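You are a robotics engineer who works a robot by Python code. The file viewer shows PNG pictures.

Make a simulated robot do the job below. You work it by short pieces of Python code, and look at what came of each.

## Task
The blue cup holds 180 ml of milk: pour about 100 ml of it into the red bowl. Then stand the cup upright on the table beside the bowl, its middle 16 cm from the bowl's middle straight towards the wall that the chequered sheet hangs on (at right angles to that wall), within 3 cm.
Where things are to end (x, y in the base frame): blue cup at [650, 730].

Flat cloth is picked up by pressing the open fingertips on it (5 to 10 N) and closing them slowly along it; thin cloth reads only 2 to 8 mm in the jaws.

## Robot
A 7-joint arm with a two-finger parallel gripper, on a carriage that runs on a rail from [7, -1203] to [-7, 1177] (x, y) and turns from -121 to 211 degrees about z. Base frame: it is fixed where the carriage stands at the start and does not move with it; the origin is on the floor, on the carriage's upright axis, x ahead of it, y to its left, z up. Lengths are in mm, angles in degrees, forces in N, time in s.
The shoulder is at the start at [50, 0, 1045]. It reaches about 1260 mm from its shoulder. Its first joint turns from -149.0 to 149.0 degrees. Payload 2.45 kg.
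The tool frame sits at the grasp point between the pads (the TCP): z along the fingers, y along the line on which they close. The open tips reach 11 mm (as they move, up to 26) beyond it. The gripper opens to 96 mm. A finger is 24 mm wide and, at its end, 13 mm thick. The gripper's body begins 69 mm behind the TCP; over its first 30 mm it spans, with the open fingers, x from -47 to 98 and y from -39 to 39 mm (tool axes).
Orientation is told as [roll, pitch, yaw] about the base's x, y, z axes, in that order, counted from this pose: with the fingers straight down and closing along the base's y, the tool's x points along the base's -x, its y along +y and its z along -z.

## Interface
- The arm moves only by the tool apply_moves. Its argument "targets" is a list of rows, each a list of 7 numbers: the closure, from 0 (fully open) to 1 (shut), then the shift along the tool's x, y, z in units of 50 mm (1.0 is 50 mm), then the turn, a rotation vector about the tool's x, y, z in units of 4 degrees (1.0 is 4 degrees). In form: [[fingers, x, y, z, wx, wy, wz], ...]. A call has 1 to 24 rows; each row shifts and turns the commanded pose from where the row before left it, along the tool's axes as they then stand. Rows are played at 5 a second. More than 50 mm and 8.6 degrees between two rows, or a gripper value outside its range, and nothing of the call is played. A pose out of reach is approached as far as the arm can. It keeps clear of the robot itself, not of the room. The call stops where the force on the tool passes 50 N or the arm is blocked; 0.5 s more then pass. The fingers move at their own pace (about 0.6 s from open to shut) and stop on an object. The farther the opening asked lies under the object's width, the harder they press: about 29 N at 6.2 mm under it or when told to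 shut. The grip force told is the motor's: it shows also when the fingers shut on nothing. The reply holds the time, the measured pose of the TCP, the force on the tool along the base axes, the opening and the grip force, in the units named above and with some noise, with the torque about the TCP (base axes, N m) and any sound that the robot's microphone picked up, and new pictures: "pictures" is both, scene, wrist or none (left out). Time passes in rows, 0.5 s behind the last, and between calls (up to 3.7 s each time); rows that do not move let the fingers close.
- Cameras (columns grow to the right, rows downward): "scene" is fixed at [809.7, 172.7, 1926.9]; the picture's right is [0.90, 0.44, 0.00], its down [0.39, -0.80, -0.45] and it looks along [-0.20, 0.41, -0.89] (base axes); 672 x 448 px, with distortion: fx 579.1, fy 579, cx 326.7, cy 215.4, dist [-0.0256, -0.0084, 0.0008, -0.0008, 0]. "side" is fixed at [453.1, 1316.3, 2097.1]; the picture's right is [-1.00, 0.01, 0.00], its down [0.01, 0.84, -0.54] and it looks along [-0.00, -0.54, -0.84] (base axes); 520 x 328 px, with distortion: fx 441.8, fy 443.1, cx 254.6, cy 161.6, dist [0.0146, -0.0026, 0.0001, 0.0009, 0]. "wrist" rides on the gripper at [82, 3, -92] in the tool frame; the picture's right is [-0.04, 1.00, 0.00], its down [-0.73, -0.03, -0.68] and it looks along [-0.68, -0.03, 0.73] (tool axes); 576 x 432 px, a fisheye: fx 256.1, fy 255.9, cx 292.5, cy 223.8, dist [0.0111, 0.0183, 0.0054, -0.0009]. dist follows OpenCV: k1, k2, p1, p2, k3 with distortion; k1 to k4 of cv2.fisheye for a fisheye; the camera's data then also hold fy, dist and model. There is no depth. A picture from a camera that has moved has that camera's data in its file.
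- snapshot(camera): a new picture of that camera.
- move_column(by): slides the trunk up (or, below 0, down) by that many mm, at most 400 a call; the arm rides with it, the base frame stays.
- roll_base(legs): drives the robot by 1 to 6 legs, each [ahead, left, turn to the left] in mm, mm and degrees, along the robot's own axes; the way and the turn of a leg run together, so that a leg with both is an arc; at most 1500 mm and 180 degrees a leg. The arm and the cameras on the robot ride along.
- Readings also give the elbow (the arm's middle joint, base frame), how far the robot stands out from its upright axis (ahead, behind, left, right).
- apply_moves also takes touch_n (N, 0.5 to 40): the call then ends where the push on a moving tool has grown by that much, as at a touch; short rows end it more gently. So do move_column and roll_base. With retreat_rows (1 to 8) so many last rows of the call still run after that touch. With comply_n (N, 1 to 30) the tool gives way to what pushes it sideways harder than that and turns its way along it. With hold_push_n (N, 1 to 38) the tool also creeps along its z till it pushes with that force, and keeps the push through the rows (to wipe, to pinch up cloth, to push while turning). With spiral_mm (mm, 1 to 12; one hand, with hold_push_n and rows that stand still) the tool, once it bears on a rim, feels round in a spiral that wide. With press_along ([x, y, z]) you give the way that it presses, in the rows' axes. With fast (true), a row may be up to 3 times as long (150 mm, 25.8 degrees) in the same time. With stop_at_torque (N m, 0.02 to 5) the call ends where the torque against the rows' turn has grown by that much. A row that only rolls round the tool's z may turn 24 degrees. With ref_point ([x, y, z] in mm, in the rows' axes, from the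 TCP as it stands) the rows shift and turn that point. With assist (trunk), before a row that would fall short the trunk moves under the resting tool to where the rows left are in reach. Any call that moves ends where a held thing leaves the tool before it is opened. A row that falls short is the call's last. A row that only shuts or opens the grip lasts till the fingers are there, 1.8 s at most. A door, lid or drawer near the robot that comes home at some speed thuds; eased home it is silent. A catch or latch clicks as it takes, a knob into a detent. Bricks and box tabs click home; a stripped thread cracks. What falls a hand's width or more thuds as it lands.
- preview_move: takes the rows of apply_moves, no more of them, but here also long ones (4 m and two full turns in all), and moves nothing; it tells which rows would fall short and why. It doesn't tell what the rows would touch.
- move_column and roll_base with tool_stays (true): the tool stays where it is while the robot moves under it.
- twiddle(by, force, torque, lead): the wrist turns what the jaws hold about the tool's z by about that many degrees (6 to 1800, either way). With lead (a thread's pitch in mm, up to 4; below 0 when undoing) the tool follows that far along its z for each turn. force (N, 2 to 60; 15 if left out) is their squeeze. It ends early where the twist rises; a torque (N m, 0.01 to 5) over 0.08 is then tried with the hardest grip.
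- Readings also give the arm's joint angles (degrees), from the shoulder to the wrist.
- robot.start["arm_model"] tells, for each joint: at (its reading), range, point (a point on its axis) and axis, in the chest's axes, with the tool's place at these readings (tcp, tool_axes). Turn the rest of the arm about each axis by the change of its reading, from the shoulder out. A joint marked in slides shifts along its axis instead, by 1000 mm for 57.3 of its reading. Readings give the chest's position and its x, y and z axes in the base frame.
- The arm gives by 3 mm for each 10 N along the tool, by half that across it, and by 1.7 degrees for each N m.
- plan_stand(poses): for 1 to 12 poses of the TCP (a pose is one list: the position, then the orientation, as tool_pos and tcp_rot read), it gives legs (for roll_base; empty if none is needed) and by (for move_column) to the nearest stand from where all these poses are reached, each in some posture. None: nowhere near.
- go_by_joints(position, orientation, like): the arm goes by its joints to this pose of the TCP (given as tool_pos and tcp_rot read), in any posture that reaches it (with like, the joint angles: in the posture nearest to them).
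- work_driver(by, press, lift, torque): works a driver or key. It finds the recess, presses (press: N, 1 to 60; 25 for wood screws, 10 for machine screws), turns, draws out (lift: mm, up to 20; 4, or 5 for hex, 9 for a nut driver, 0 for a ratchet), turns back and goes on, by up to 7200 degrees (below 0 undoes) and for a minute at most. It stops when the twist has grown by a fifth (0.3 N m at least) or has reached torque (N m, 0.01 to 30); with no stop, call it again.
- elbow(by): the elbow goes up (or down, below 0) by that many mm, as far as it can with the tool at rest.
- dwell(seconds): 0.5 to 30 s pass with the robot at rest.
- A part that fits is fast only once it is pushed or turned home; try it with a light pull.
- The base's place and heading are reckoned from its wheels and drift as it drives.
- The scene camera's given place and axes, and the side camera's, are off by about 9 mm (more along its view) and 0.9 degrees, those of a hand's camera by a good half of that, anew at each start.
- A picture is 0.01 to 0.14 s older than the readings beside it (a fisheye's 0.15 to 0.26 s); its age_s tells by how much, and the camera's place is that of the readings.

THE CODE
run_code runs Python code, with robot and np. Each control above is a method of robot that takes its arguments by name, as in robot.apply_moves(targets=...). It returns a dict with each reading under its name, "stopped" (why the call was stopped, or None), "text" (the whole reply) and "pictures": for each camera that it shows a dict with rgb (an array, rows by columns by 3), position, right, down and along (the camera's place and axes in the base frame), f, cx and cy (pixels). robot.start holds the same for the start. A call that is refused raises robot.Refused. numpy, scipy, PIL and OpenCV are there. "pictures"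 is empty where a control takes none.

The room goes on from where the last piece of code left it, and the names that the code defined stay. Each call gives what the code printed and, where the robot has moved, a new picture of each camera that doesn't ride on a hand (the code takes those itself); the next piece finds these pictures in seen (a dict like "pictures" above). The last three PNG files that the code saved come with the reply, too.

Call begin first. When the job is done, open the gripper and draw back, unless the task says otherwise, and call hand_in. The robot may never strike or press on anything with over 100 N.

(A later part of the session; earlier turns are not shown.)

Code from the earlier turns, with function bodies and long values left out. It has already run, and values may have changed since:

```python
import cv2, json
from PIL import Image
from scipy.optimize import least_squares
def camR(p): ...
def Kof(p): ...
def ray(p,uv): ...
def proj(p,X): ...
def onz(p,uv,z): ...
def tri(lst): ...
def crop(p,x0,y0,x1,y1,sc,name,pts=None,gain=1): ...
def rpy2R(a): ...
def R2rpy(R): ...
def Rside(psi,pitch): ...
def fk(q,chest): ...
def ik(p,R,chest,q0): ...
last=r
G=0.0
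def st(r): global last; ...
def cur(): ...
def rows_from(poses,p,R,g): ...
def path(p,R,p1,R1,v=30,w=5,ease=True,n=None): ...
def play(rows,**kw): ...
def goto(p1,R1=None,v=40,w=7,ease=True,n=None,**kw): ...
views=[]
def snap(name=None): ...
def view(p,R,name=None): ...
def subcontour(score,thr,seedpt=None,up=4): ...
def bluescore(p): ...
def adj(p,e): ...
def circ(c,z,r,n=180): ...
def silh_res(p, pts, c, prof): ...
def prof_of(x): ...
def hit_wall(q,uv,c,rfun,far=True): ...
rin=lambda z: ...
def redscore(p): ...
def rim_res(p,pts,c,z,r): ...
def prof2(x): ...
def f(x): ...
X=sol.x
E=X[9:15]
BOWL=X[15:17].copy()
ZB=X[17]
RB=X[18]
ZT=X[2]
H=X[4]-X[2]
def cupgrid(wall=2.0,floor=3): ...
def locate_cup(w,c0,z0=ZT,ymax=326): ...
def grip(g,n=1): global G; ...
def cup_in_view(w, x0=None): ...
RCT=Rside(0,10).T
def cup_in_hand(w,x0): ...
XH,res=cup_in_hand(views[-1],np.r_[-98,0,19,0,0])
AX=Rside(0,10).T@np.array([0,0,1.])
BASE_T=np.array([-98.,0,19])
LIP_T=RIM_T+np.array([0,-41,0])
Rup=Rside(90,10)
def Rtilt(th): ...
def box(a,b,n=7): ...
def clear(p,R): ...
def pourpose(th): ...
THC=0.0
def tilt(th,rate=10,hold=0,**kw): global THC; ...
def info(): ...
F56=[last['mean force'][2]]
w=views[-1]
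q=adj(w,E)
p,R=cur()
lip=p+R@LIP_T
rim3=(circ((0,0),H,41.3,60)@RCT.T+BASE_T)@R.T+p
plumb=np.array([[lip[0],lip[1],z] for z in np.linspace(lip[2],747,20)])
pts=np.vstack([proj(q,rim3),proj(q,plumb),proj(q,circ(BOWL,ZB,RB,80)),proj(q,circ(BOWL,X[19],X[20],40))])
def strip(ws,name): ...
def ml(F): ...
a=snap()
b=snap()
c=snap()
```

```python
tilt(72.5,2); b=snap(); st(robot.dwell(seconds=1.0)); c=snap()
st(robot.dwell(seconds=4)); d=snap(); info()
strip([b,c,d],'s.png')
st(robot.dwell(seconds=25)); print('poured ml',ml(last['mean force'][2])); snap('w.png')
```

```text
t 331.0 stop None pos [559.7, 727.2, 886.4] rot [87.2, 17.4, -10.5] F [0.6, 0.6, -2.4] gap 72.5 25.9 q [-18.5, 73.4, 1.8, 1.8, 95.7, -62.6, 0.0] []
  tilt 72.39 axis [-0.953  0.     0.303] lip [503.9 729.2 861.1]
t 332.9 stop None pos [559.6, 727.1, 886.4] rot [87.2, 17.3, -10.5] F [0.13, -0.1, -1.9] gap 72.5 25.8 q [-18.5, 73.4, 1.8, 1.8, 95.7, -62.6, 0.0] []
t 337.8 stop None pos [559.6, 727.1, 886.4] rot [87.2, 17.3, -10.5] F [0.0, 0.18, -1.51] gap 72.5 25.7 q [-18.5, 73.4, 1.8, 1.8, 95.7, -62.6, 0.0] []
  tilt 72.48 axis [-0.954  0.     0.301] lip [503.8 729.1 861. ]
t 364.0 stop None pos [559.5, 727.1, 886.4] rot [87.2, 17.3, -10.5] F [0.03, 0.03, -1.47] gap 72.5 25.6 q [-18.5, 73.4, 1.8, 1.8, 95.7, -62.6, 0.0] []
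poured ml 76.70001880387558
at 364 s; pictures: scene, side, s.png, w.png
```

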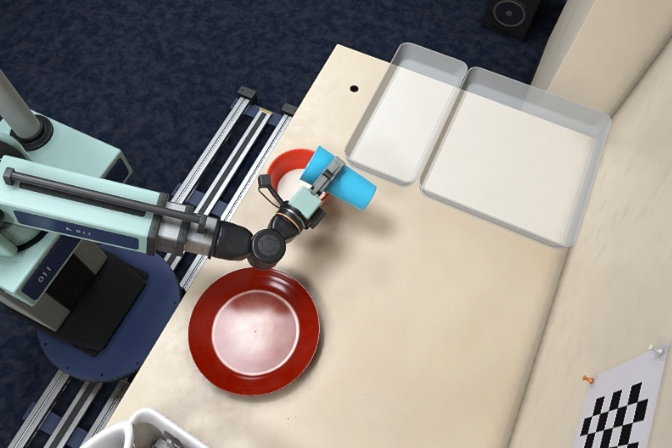

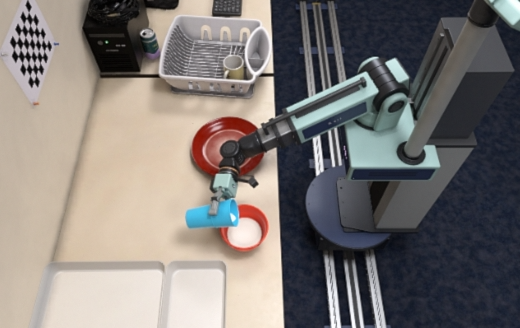

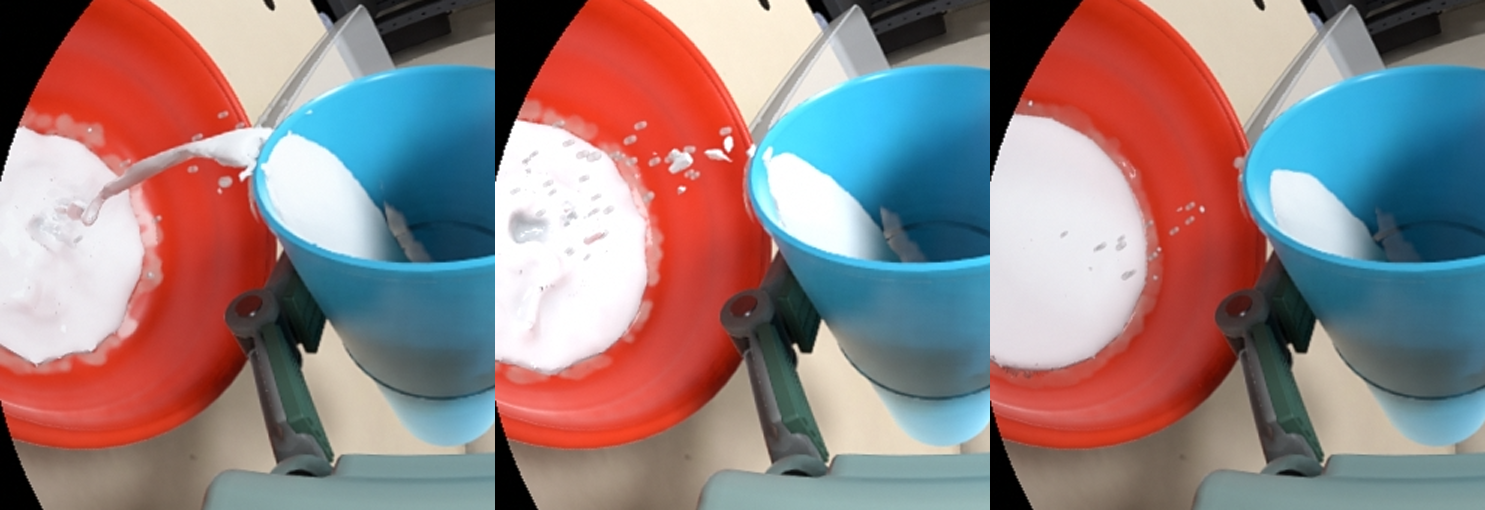

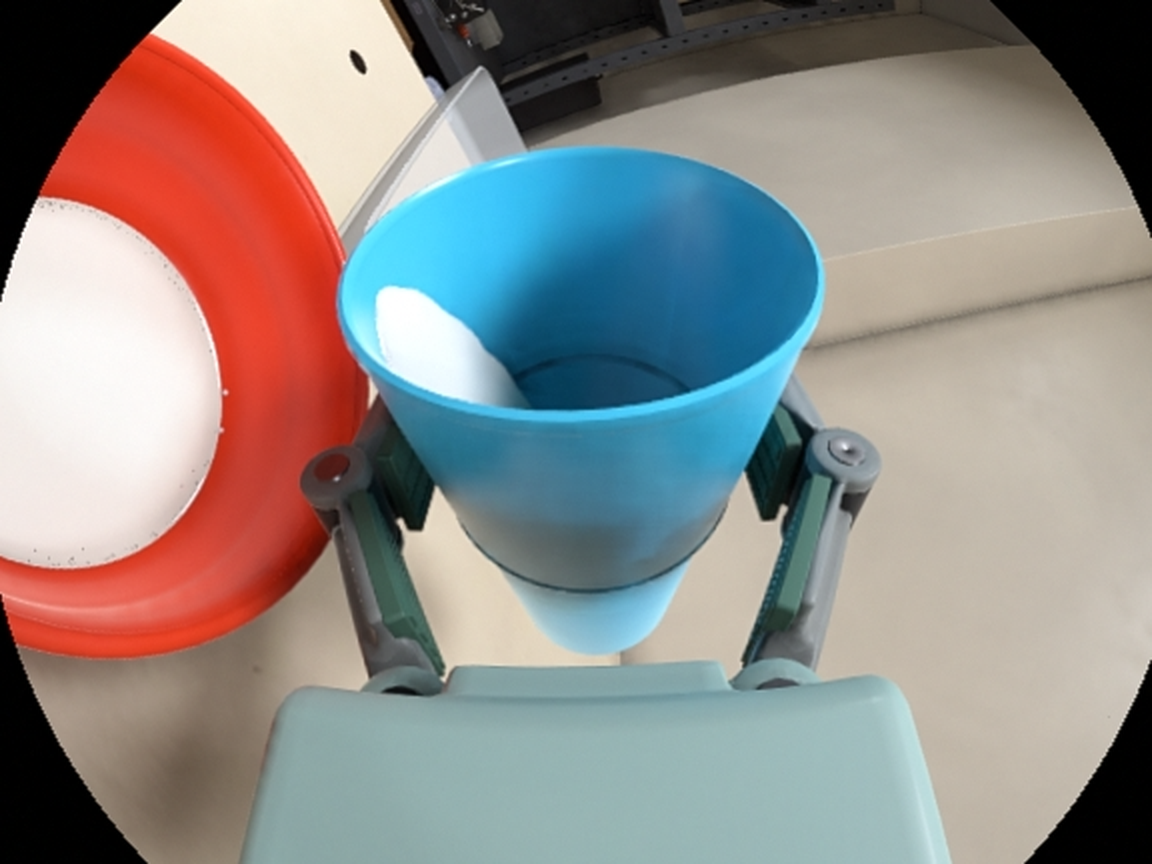

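```python
st(robot.dwell(seconds=30)); print('poured ml',ml(last['mean force'][2])); w=snap()
def pool(w,verbose=True):
    a=w['rgb'].astype(float); q=adj(w,E)
    sc=a[...,1].copy()
    m=np.zeros(sc.shape,np.uint8); poly=proj(q,circ(BOWL,775,64,90)).astype(np.int32); cv2.fillPoly(m,[poly],1)
    c=subcontour(sc*m,150)[::6]; c=c[np.hypot(c[:,0]-292.5,c[:,1]-223.8)<296]
    so=least_squares(lambda x:rim_res(q,c,x[:2],x[2],x[3]),np.r_[BOWL,757,50],loss='soft_l1')
    return so.x.round(1),np.median(np.abs(so.fun)).round(2),c
for w in views[-12:]:
    try: x,res,c=pool(w); print(x,res,len(c))
    except Exception as e: print('none')
```

```text
t 394.0 stop None pos [559.6, 727.1, 886.5] rot [87.2, 17.3, -10.5] F [0.0, -0.04, -1.48] gap 72.5 25.2 q [-18.5, 73.4, 1.8, 1.8, 95.7, -62.6, 0.0] []
poured ml 75.71034114189008
[514.5 647.8 951.    0. ] 0.5 9
[ 200.9 -105.5 1457.4  467.3] 1.42 30
[492.  746.7 716.9  36.6] 0.27 15
[ 438.8 1020.2  242.5   43.8] 3.85 189
[497.5 785.5 631.4  57.7] 1.78 217
[494.5 753.  700.5  46.1] 2.44 240
[492.4 746.7 717.7  48.2] 1.27 210
[516.4 838.7 551.3  98.9] 6.13 329
[  25001.9  117488.3 -220843.    66333.1] 3.14 301
[  9722.2  50362.7 -94891.4  29280.7] 2.13 246
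[533.7 945.7 356.3 182. ] 3.5 244
[534.  945.6 356.2 181.6] 3.57 243
at 394 s; pictures: scene, side
```

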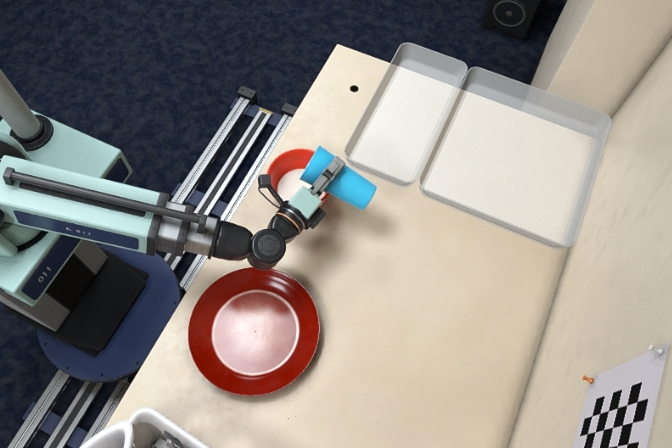

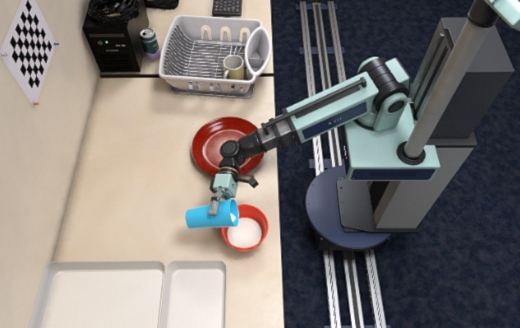

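```python
tilt(74.4,1.5); b=snap(); st(robot.dwell(seconds=1.0)); c=snap()
st(robot.dwell(seconds=5)); d=snap(); info()
strip([b,c,d],'s.png')
st(robot.dwell(seconds=30)); print('poured ml',ml(last['mean force'][2])); snap('w.png')
```

```text
t 395.8 stop None pos [560.0, 728.1, 887.8] rot [87.6, 15.4, -10.3] F [1.1, -0.2, -1.5] gap 72.5 25.7 q [-18.5, 73.4, 1.8, 1.8, 96.2, -62.6, -2.1] []
  tilt 74.42 axis [-0.963 -0.001  0.269] lip [505.1 730.  860.6]
t 397.6 stop None pos [559.9, 728.0, 887.7] rot [87.6, 15.4, -10.3] F [-0.02, 0.1, -1.14] gap 72.5 25.3 q [-18.5, 73.3, 1.8, 1.8, 96.2, -62.6, -2.2] []
t 403.5 stop None pos [559.9, 728.0, 887.7] rot [87.6, 15.4, -10.3] F [0.03, -0.07, -1.27] gap 72.5 25.4 q [-18.5, 73.4, 1.8, 1.8, 96.2, -62.6, -2.2] []
  tilt 74.42 axis [-0.963 -0.001  0.269] lip [505.  729.9 860.5]
t 433.5 stop None pos [559.9, 728.0, 887.7] rot [87.6, 15.4, -10.3] F [0.02, -0.01, -1.32] gap 72.5 25.3 q [-18.5, 73.4, 1.8, 1.8, 96.2, -62.6, -2.2] []
poured ml 91.54518373365794
at 434 s; pictures: scene, side, s.png, w.png
```

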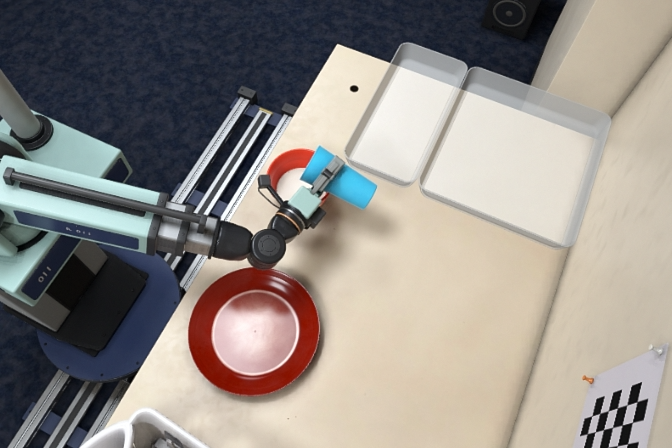

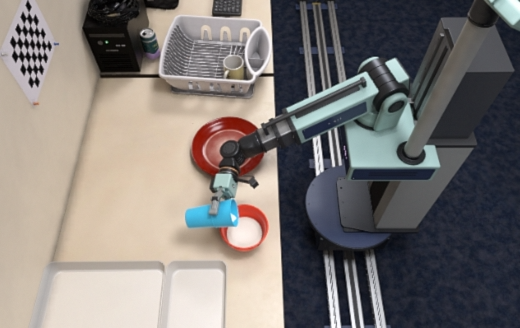

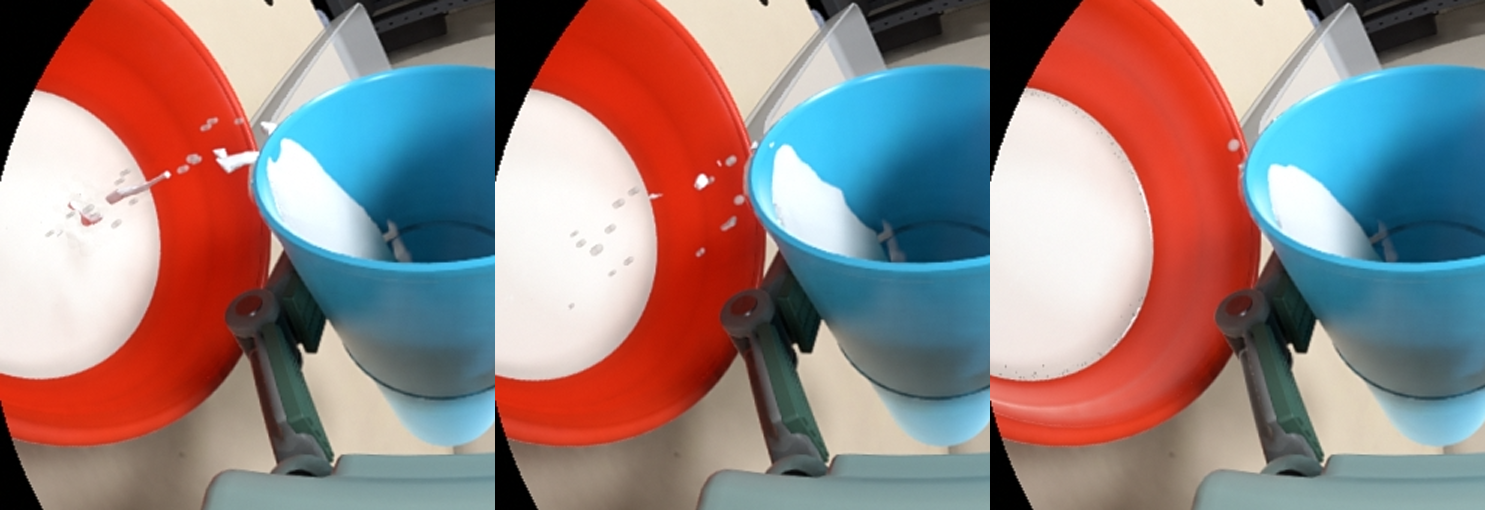

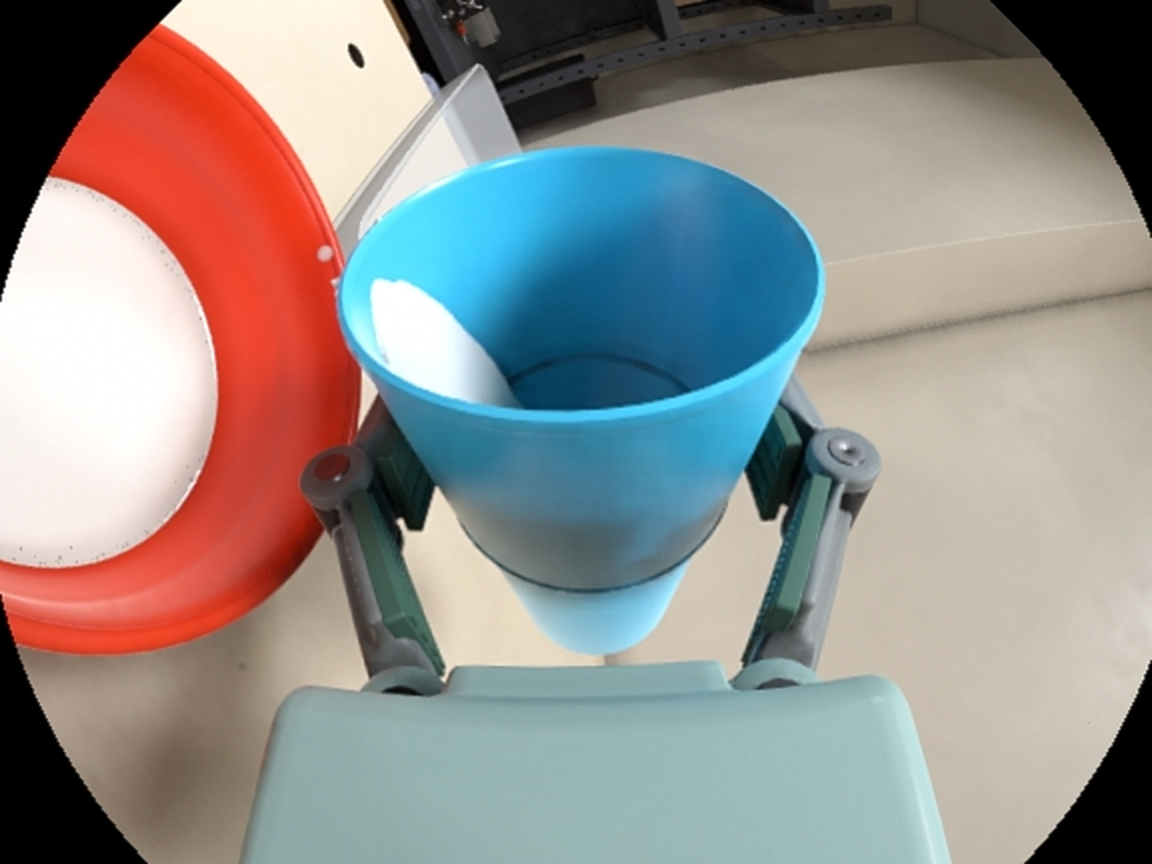

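```python
for i in range(2):
    st(robot.dwell(seconds=30)); print('poured ml',ml(last['mean force'][2]))
```

```text
t 463.5 stop None pos [559.9, 728.0, 887.7] rot [87.6, 15.4, -10.3] F [0.05, -0.05, -1.36] gap 72.5 25.4 q [-18.5, 73.4, 1.8, 1.8, 96.2, -62.6, -2.2] []
poured ml 87.58647308571598
t 493.5 stop None pos [559.9, 728.0, 887.8] rot [87.6, 15.4, -10.3] F [0.03, -0.04, -1.33] gap 72.5 24.9 q [-18.5, 73.4, 1.8, 1.8, 96.2, -62.6, -2.2] []
poured ml 90.55550607167245
at 494 s; pictures: scene, side
```

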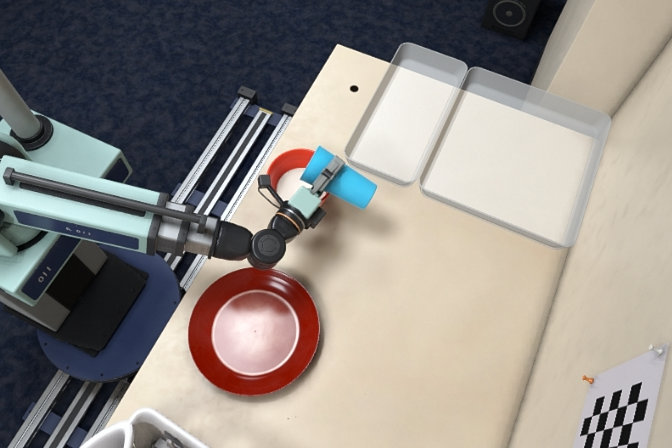

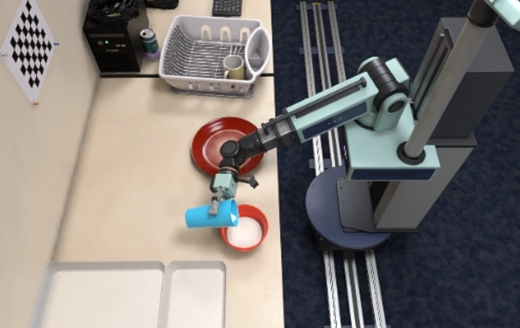

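```python
print(pourpose(75.4)[0],clear(*pourpose(75.4)))
tilt(75.4,1.2); b=snap(); st(robot.dwell(seconds=1.0)); c=snap()
st(robot.dwell(seconds=5)); d=snap(); info()
strip([b,c,d],'s.png')
for i in range(2):
    st(robot.dwell(seconds=30)); print('poured ml',ml(last['mean force'][2]))
```

```text
[558.43053648 726.71437933 887.98415732] {'cup': (37, 23), 'finger': (23, 23), 'knuckle': (14, 14), 'link': (24, 23), 'body': (42, 29), 'cam': (70, 69), 'wrist': (56, 14)}
t 494.9 stop None pos [557.9, 727.2, 887.3] rot [87.8, 14.6, -10.3] F [-0.5, -0.7, -1.0] gap 72.7 25.1 q [-18.5, 73.4, 1.7, 1.7, 96.4, -62.6, -3.1] []
  tilt 75.24 axis [-0.967 -0.001  0.255] lip [503.4 729.2 859.3]
t 496.8 stop None pos [558.0, 727.2, 887.2] rot [87.8, 14.6, -10.3] F [-0.06, -0.16, -1.29] gap 72.7 25.6 q [-18.5, 73.4, 1.7, 1.7, 96.4, -62.6, -3.1] []
t 502.6 stop None pos [557.9, 727.2, 887.2] rot [87.8, 14.5, -10.3] F [0.03, -0.02, -1.15] gap 72.7 25.8 q [-18.5, 73.4, 1.7, 1.7, 96.4, -62.6, -3.1] []
  tilt 75.34 axis [-0.967 -0.001  0.253] lip [503.4 729.2 859.1]
t 532.6 stop None pos [558.0, 727.2, 887.2] rot [87.8, 14.5, -10.3] F [0.03, 0.0, -1.17] gap 72.7 24.9 q [-18.5, 73.4, 1.7, 1.7, 96.4, -62.6, -3.1] []
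poured ml 106.39034866344032
t 562.6 stop None pos [558.0, 727.2, 887.2] rot [87.8, 14.5, -10.3] F [-0.02, -0.04, -1.17] gap 72.7 25.4 q [-18.5, 73.4, 1.7, 1.7, 96.4, -62.6, -3.1] []
poured ml 106.39034866344032
at 563 s; pictures: scene, side, s.png
```

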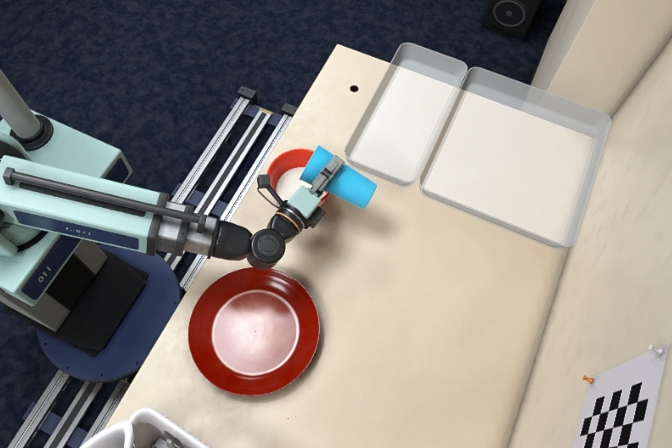

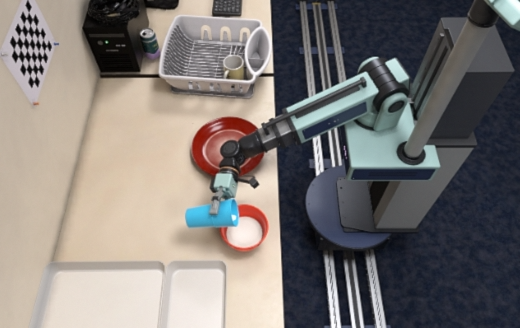

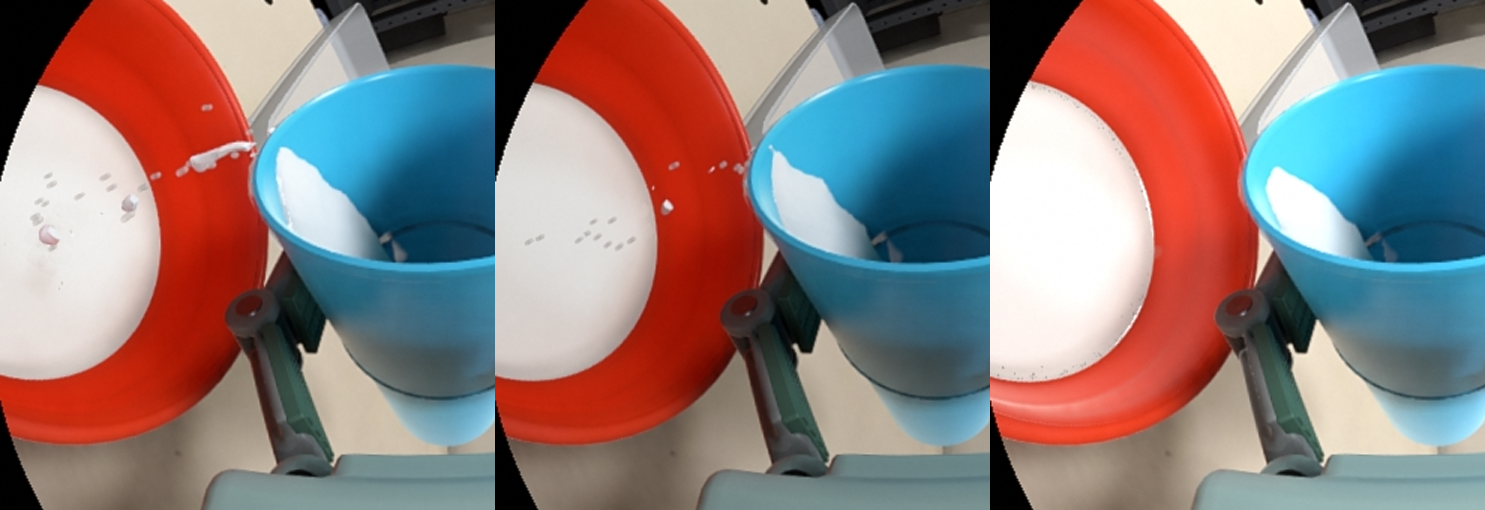

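```python
tilt(56,8); robot.dwell(seconds=1); st(robot.dwell(seconds=30)); print('poured ml',ml(last['mean force'][2])); snap('w1.png')
tilt(0,13); robot.dwell(seconds=1); st(robot.dwell(seconds=30)); print('poured ml',(last['mean force'][2]+2.235)/9.81/1.03*1000); info(); snap('w2.png')
```

```text
t 565.4 stop None pos [564.1, 726.9, 884.6] rot [83.7, 33.1, -11.9] F [0.4, -0.8, -1.0] gap 72.7 24.7 q [-18.2, 74.6, 2.0, 2.0, 91.9, -63.2, 18.6] []
  tilt 56.37 axis [-0.833 -0.001  0.554] lip [503.5 728.7 875.7]
t 597.1 stop None pos [564.2, 727.0, 884.7] rot [83.8, 33.1, -11.8] F [0.02, -0.05, -1.16] gap 72.7 25.3 q [-18.2, 74.6, 2.0, 2.0, 92.0, -63.2, 18.6] []
poured ml 107.38002632542582
t 602.2 stop None pos [650.4, 728.2, 864.9] rot [1.1, 80.1, -89.2] F [0.9, 0.1, -1.3] gap 72.3 24.9 q [-14.9, 77.0, 5.1, 5.1, 83.4, -73.4, 79.0] []
  tilt 0.21 axis [-0.003 -0.002  1.   ] lip [609.3 730.  910.3]
t 633.2 stop None pos [650.4, 728.1, 865.0] rot [1.2, 80.1, -89.1] F [0.0, 0.02, -1.19] gap 72.3 25.7 q [-14.9, 77.0, 5.1, 5.1, 83.4, -73.4, 79.0] []
poured ml 103.42131567748383
  tilt 0.23 axis [-0.004 -0.002  1.   ] lip [609.2 729.9 910.4]
at 633 s; pictures: scene, side, w1.png, w2.png
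```

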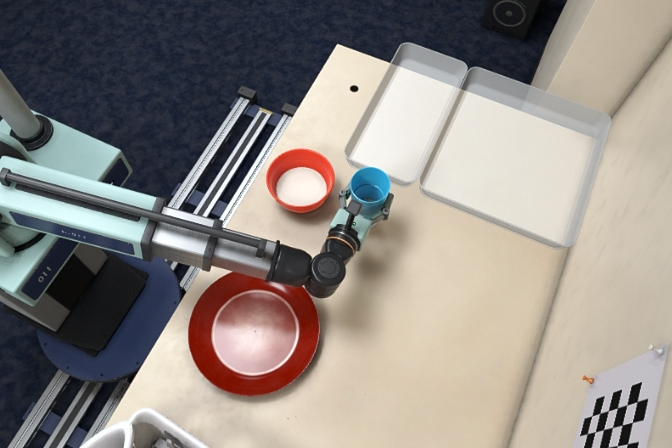

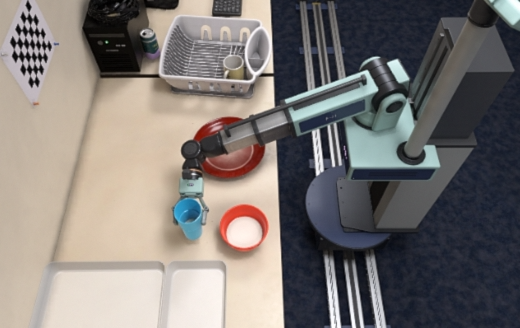

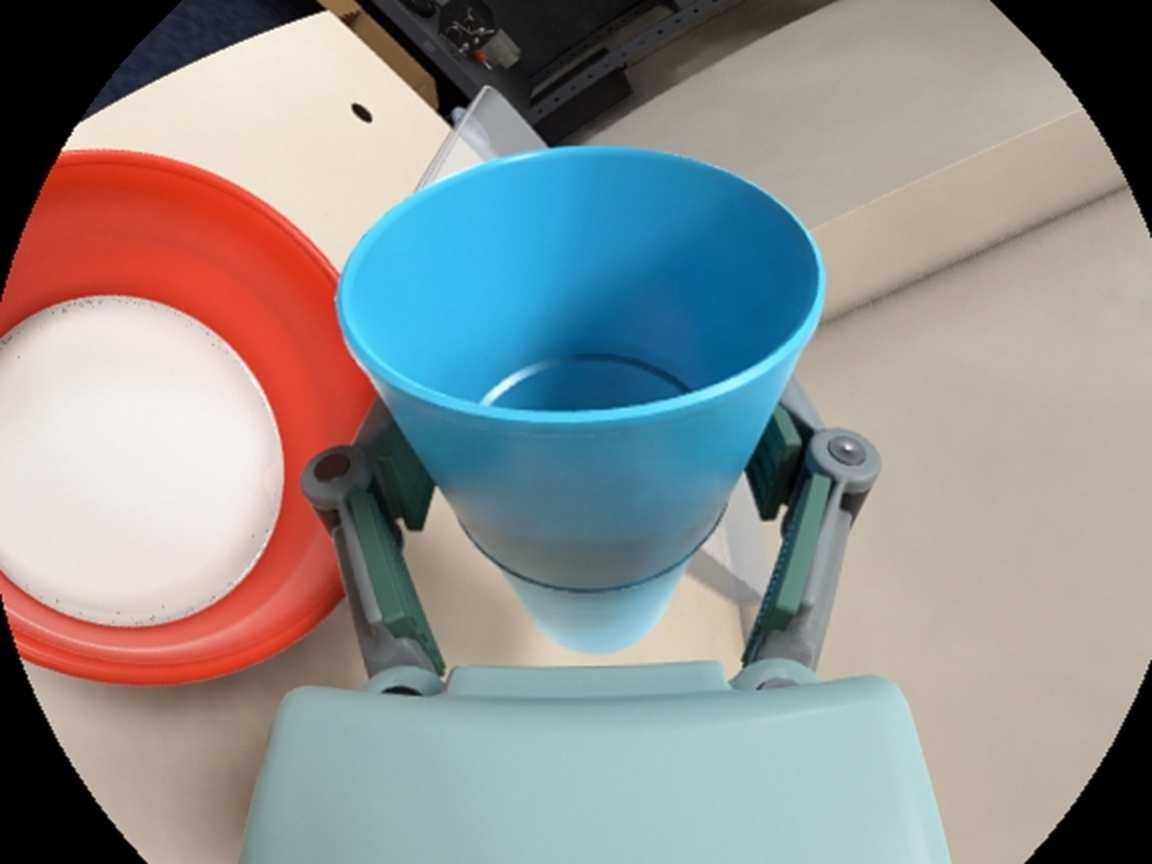

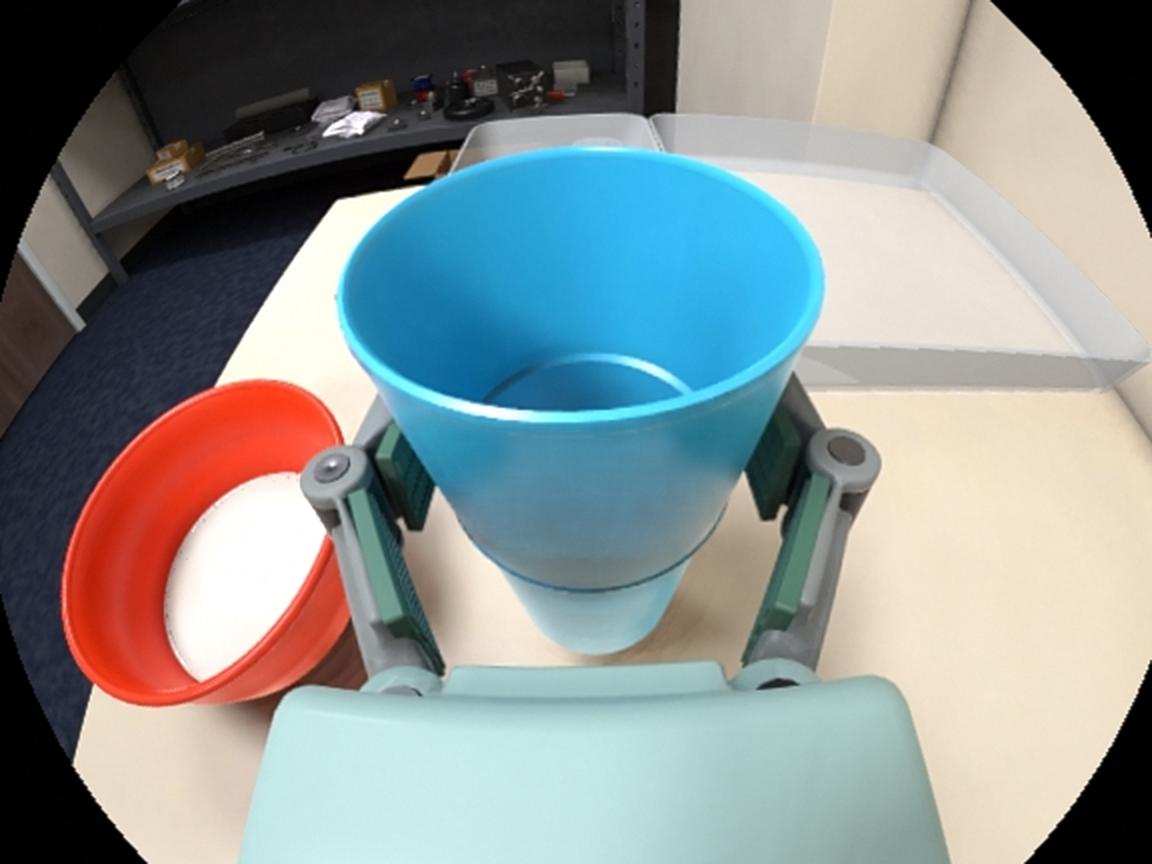

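```python
P=onz(adj(views[4],E),np.array([(330,275),(450,271),(600,280),(750,295),(900,321),(1030,350)])/2,ZT); print(P.round())
k=np.polyfit(P[:,1],P[:,0],1); print('wall slope deg',np.degrees(np.arctan(k[0])))
nrm=np.array([1,-k[0]]); nrm/=np.linalg.norm(nrm); print('by the bowl',BOWL+160*nrm)
TG=(BOWL+160*nrm+np.array([650,730]))/2
Pp=np.r_[TG,ZT]-Rup@BASE_T; print(TG,Pp)
goto(Pp+[0,0,9],Rup,v=5)
st(robot.dwell(seconds=1))
p,R=cur()
r=goto(p+[0,0,-15],R,v=1.0,ease=False,touch_n=2.0)
st(robot.dwell(seconds=3)); info(); snap('w.png')
```

```text
[[1094.  837.  742.]
 [1098.  686.  742.]
 [1093.  529.  742.]
 [1094.  385.  742.]
 [1091.  229.  742.]
 [1090.   60.  742.]]
wall slope deg 0.4783065946105905
by the bowl [646.0894414  726.07253676]
[648.0447207  728.03626838] [648.0447207  726.34244248 841.33345183]
t 634.5 stop None pos [648.1, 726.3, 849.3] rot [1.1, 80.1, -88.6] F [0.3, 0.5, -1.7] gap 72.3 25.3 q [-14.8, 75.7, 5.2, 5.2, 83.8, -73.8, 77.6] []
t 635.5 stop None pos [648.0, 726.4, 849.0] rot [1.1, 80.1, -88.6] F [-0.11, 0.13, -1.03] gap 72.3 25.1 q [-14.8, 75.6, 5.2, 5.2, 83.7, -73.8, 77.6] []
t: 638.6
tool_pos: [647.6, 726.2, 838.7]
tcp_rot: [1.2, 80.1, -88.5]
force: [0.2, 0.1, 1.3]
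ft_torque: [0.01, 0.0, 0.01]
finger_gap: 72.3
finger_force: 25.0
joint angles: [-14.8, 74.8, 5.2, 5.2, 84.0, -73.7, 76.7]
elbow: [556.9, 486.1, 902.3]
joints allow a turn about the tool's z of: [90.0, -250.0]
trunk travel left (down, up): [-550.0, 160.0]
robot x, y, heading: [2.2, 355.5, -0.2]
stands out: [705.0, 267.0, 1031.0, 1771.0]
chest position: [-1.5, 357.1, 1044.2]
chest axes: [[1.0, -0.0044, 0.0], [0.0044, 1.0, 0.0], [0.0, 0.0, 1.0]]
stopped in row 13: the force on the tool changed by as much as was asked; the commanded pose now lies on the row's line, as far along as the tool got
t 638.6 stop stopped in row 13: the force on the tool changed by as much as was asked; the commanded pose now lies on the row's line, as far along as the tool got pos [647.6, 726.2, 838.7] rot [1.2, 80.1, -88.5] F [0.2, 0.1, 1.3] gap 72.3 25.0 q [-14.8, 74.8, 5.2, 5.2, 84.0, -73.7, 76.7] []
t 641.6 stop None pos [647.6, 726.2, 838.7] rot [1.2, 80.1, -88.5] F [-0.04, 0.21, 0.09] gap 72.3 25.5 q [-14.8, 74.8, 5.2, 5.2, 84.0, -73.7, 76.6] []
  tilt 0.23 axis [-0.004 -0.002  1.   ] lip [606.4 727.6 884.1]
at 642 s; pictures: scene, side, w.png
```

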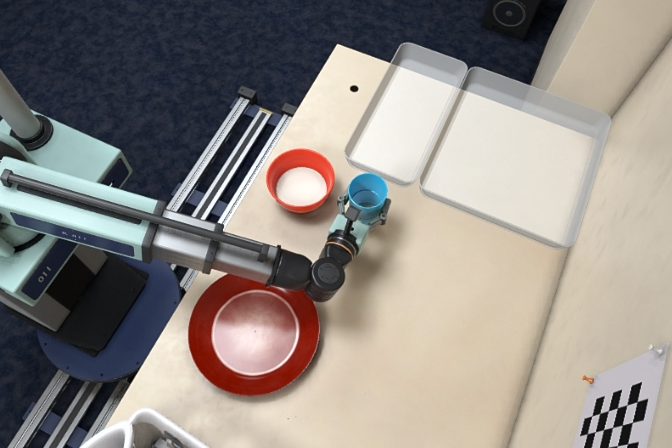

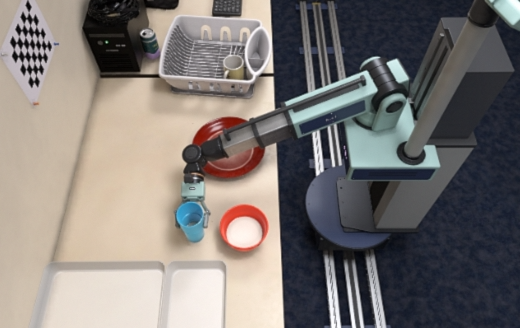

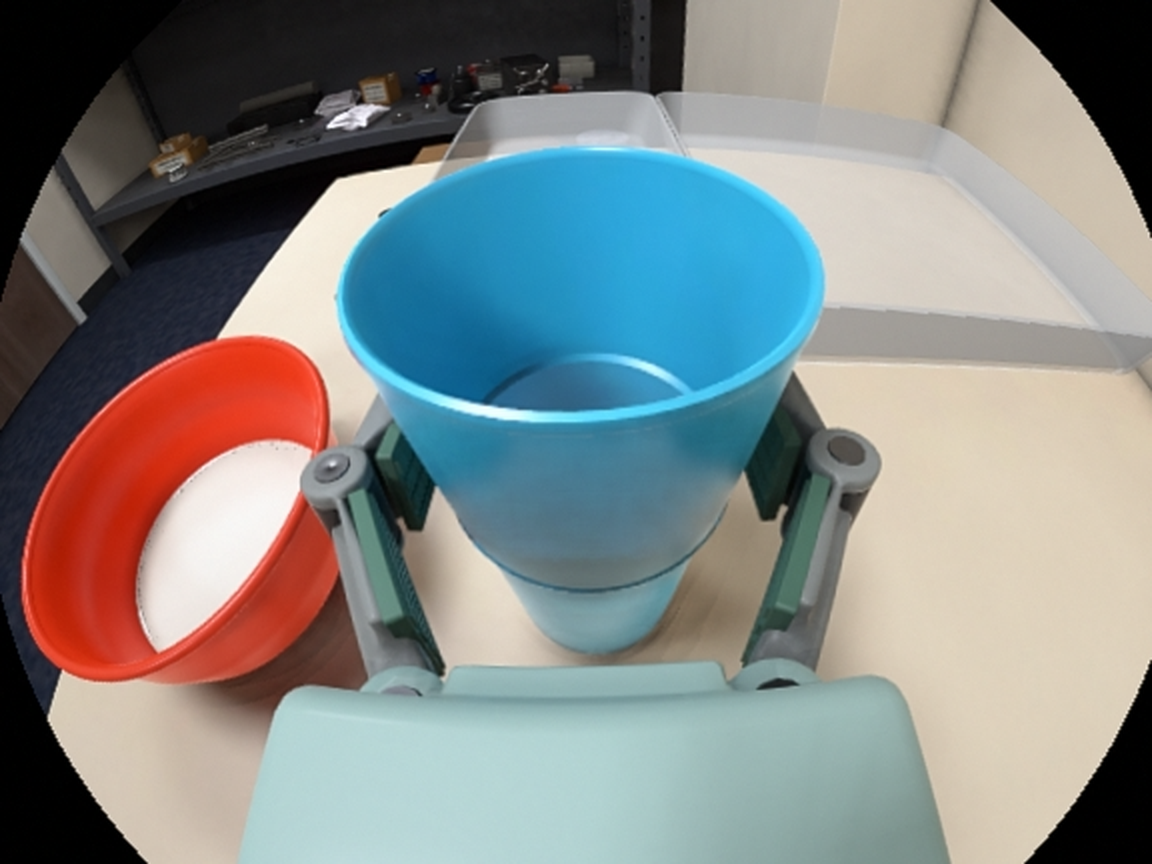

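```python
G=0.0
r=play([[0.15,0,0,0,0,0,0],[0,0,0,0,0,0,0],[0,0,0,0,0,0,0],[0,0,0,0,0,0,0]])
st(robot.dwell(seconds=1.5)); w=snap('w1.png')
assert last['finger_gap']>94
p,R=cur()
r=goto(p+[0,-90,14],R,v=10,touch_n=3)
if not r['stopped']:
    st(robot.dwell(seconds=.5)); w=snap('w2.png'); print(locate_cup(w,TG))
```

```text
t 643.0 stop None pos [647.9, 726.9, 838.9] rot [1.1, 80.1, -88.6] F [-0.25, 0.3, 0.19] gap 96.0 0.1 q [-14.7, 74.8, 5.2, 5.2, 83.9, -73.8, 76.6] []
t 644.5 stop None pos [647.9, 726.9, 838.9] rot [1.1, 80.1, -88.6] F [-0.12, 0.09, -0.04] gap 96.0 0.1 q [-14.7, 74.8, 5.2, 5.2, 83.9, -73.8, 76.6] []
t 649.0 stop None pos [646.2, 635.0, 852.9] rot [1.3, 80.1, -88.5] F [0.4, -0.5, -0.4] gap 96.0 0.1 q [-6.4, 75.6, 4.7, 4.7, 81.9, -81.8, 76.5] []
t 649.5 stop None pos [646.2, 634.8, 852.9] rot [1.2, 80.1, -88.6] F [-0.14, -0.08, -0.06] gap 96.0 0.1 q [-6.4, 75.6, 4.7, 4.7, 81.9, -81.8, 76.5] []
(array([646.72513291, 726.37778585,  -0.7445915 ]), np.float64(0.3806523921013465))
at 650 s; pictures: scene, side, w1.png, w2.png
```

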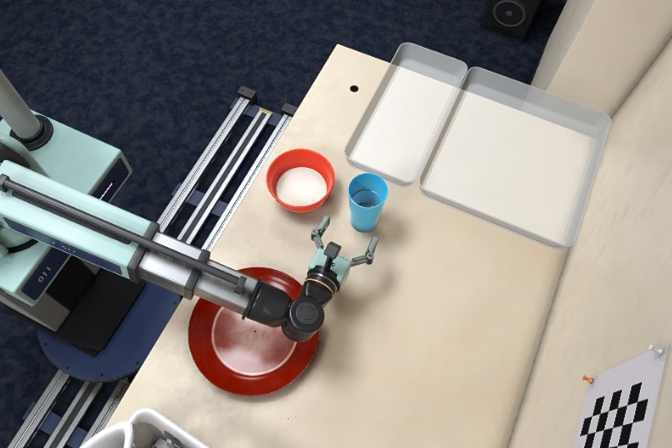

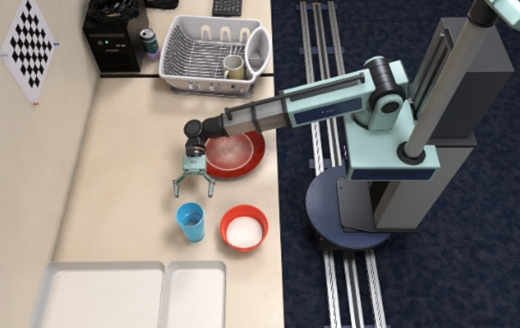

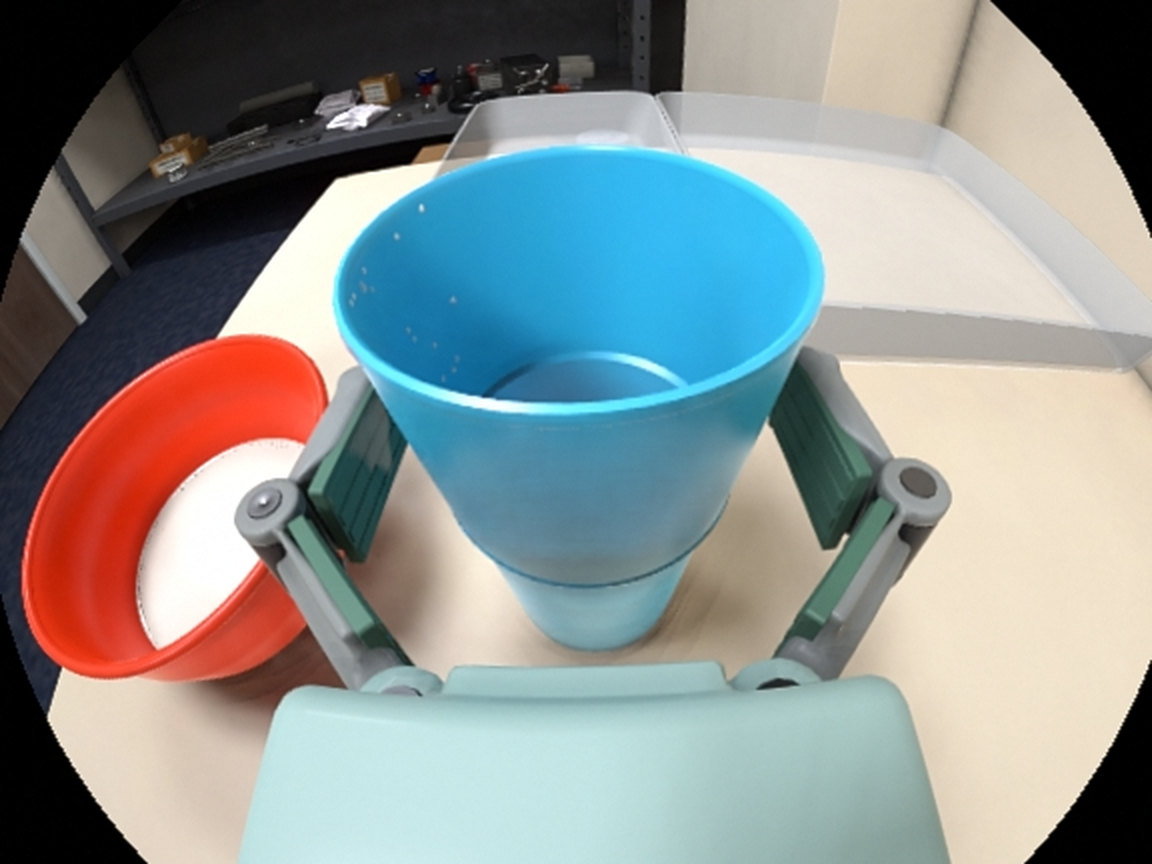

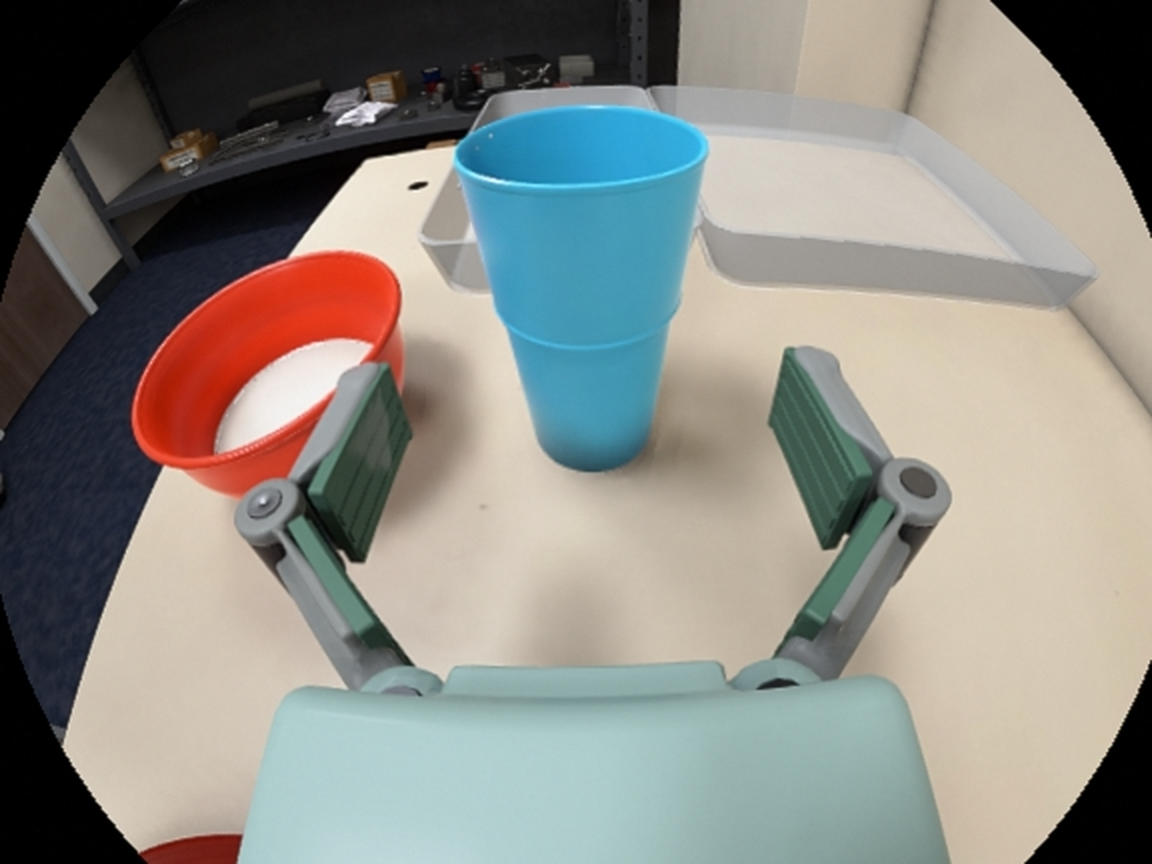

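```python
goto((640,625,980),Rup,v=25)
w=view((575,740,975),Rside(90,33),'w1.png')
print('cup',locate_cup(w,TG))
q=adj(w,E); c=subcontour(redscore(w),95)[::8]
so=least_squares(lambda x:rim_res(q,c,x,ZB,RB),BOWL,loss='soft_l1',f_scale=.5); print('bowl',so.x,np.median(np.abs(so.fun)))
view((640,520,1100),Rside(70,15),'w2.png')
```

```text
t 651.8 stop None pos [642.8, 624.6, 979.2] rot [-3.0, 80.2, -93.1] F [0.3, 0.1, 0.3] gap 96.0 0.1 q [-5.4, 87.3, 3.9, 3.9, 80.3, -84.3, 88.8] []
t 653.5 stop None pos [575.6, 739.8, 975.8] rot [0.3, 56.8, -89.9] F [-0.4, 0.2, -0.1] gap 96.0 0.1 q [-21.2, 95.0, 3.0, 3.0, 53.7, -75.3, 106.0] []
t 654.0 stop None pos [575.3, 740.1, 975.7] rot [0.3, 56.8, -89.9] F [-0.16, -0.33, 0.12] gap 96.0 0.0 q [-21.2, 95.0, 3.0, 3.0, 53.8, -75.3, 105.9] []
cup (array([647.89311896, 723.63415843, -18.8372237 ]), np.float64(2.0101070353502934))
bowl [486.60916873 728.44785843] 9.521321298376431
t 656.7 stop None pos [639.7, 521.9, 1098.4] rot [-0.6, 74.9, -110.2] F [-0.7, 1.3, -0.3] gap 96.0 0.0 q [3.3, 101.9, 2.1, 2.1, 71.6, -78.1, 106.2] []
t 657.2 stop None pos [639.7, 521.9, 1098.4] rot [-0.6, 74.9, -110.2] F [0.09, 0.14, 0.02] gap 96.0 0.0 q [3.3, 101.9, 2.1, 2.1, 71.7, -78.1, 106.2] []
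at 657 s; pictures: scene, side, w1.png, w2.png
```

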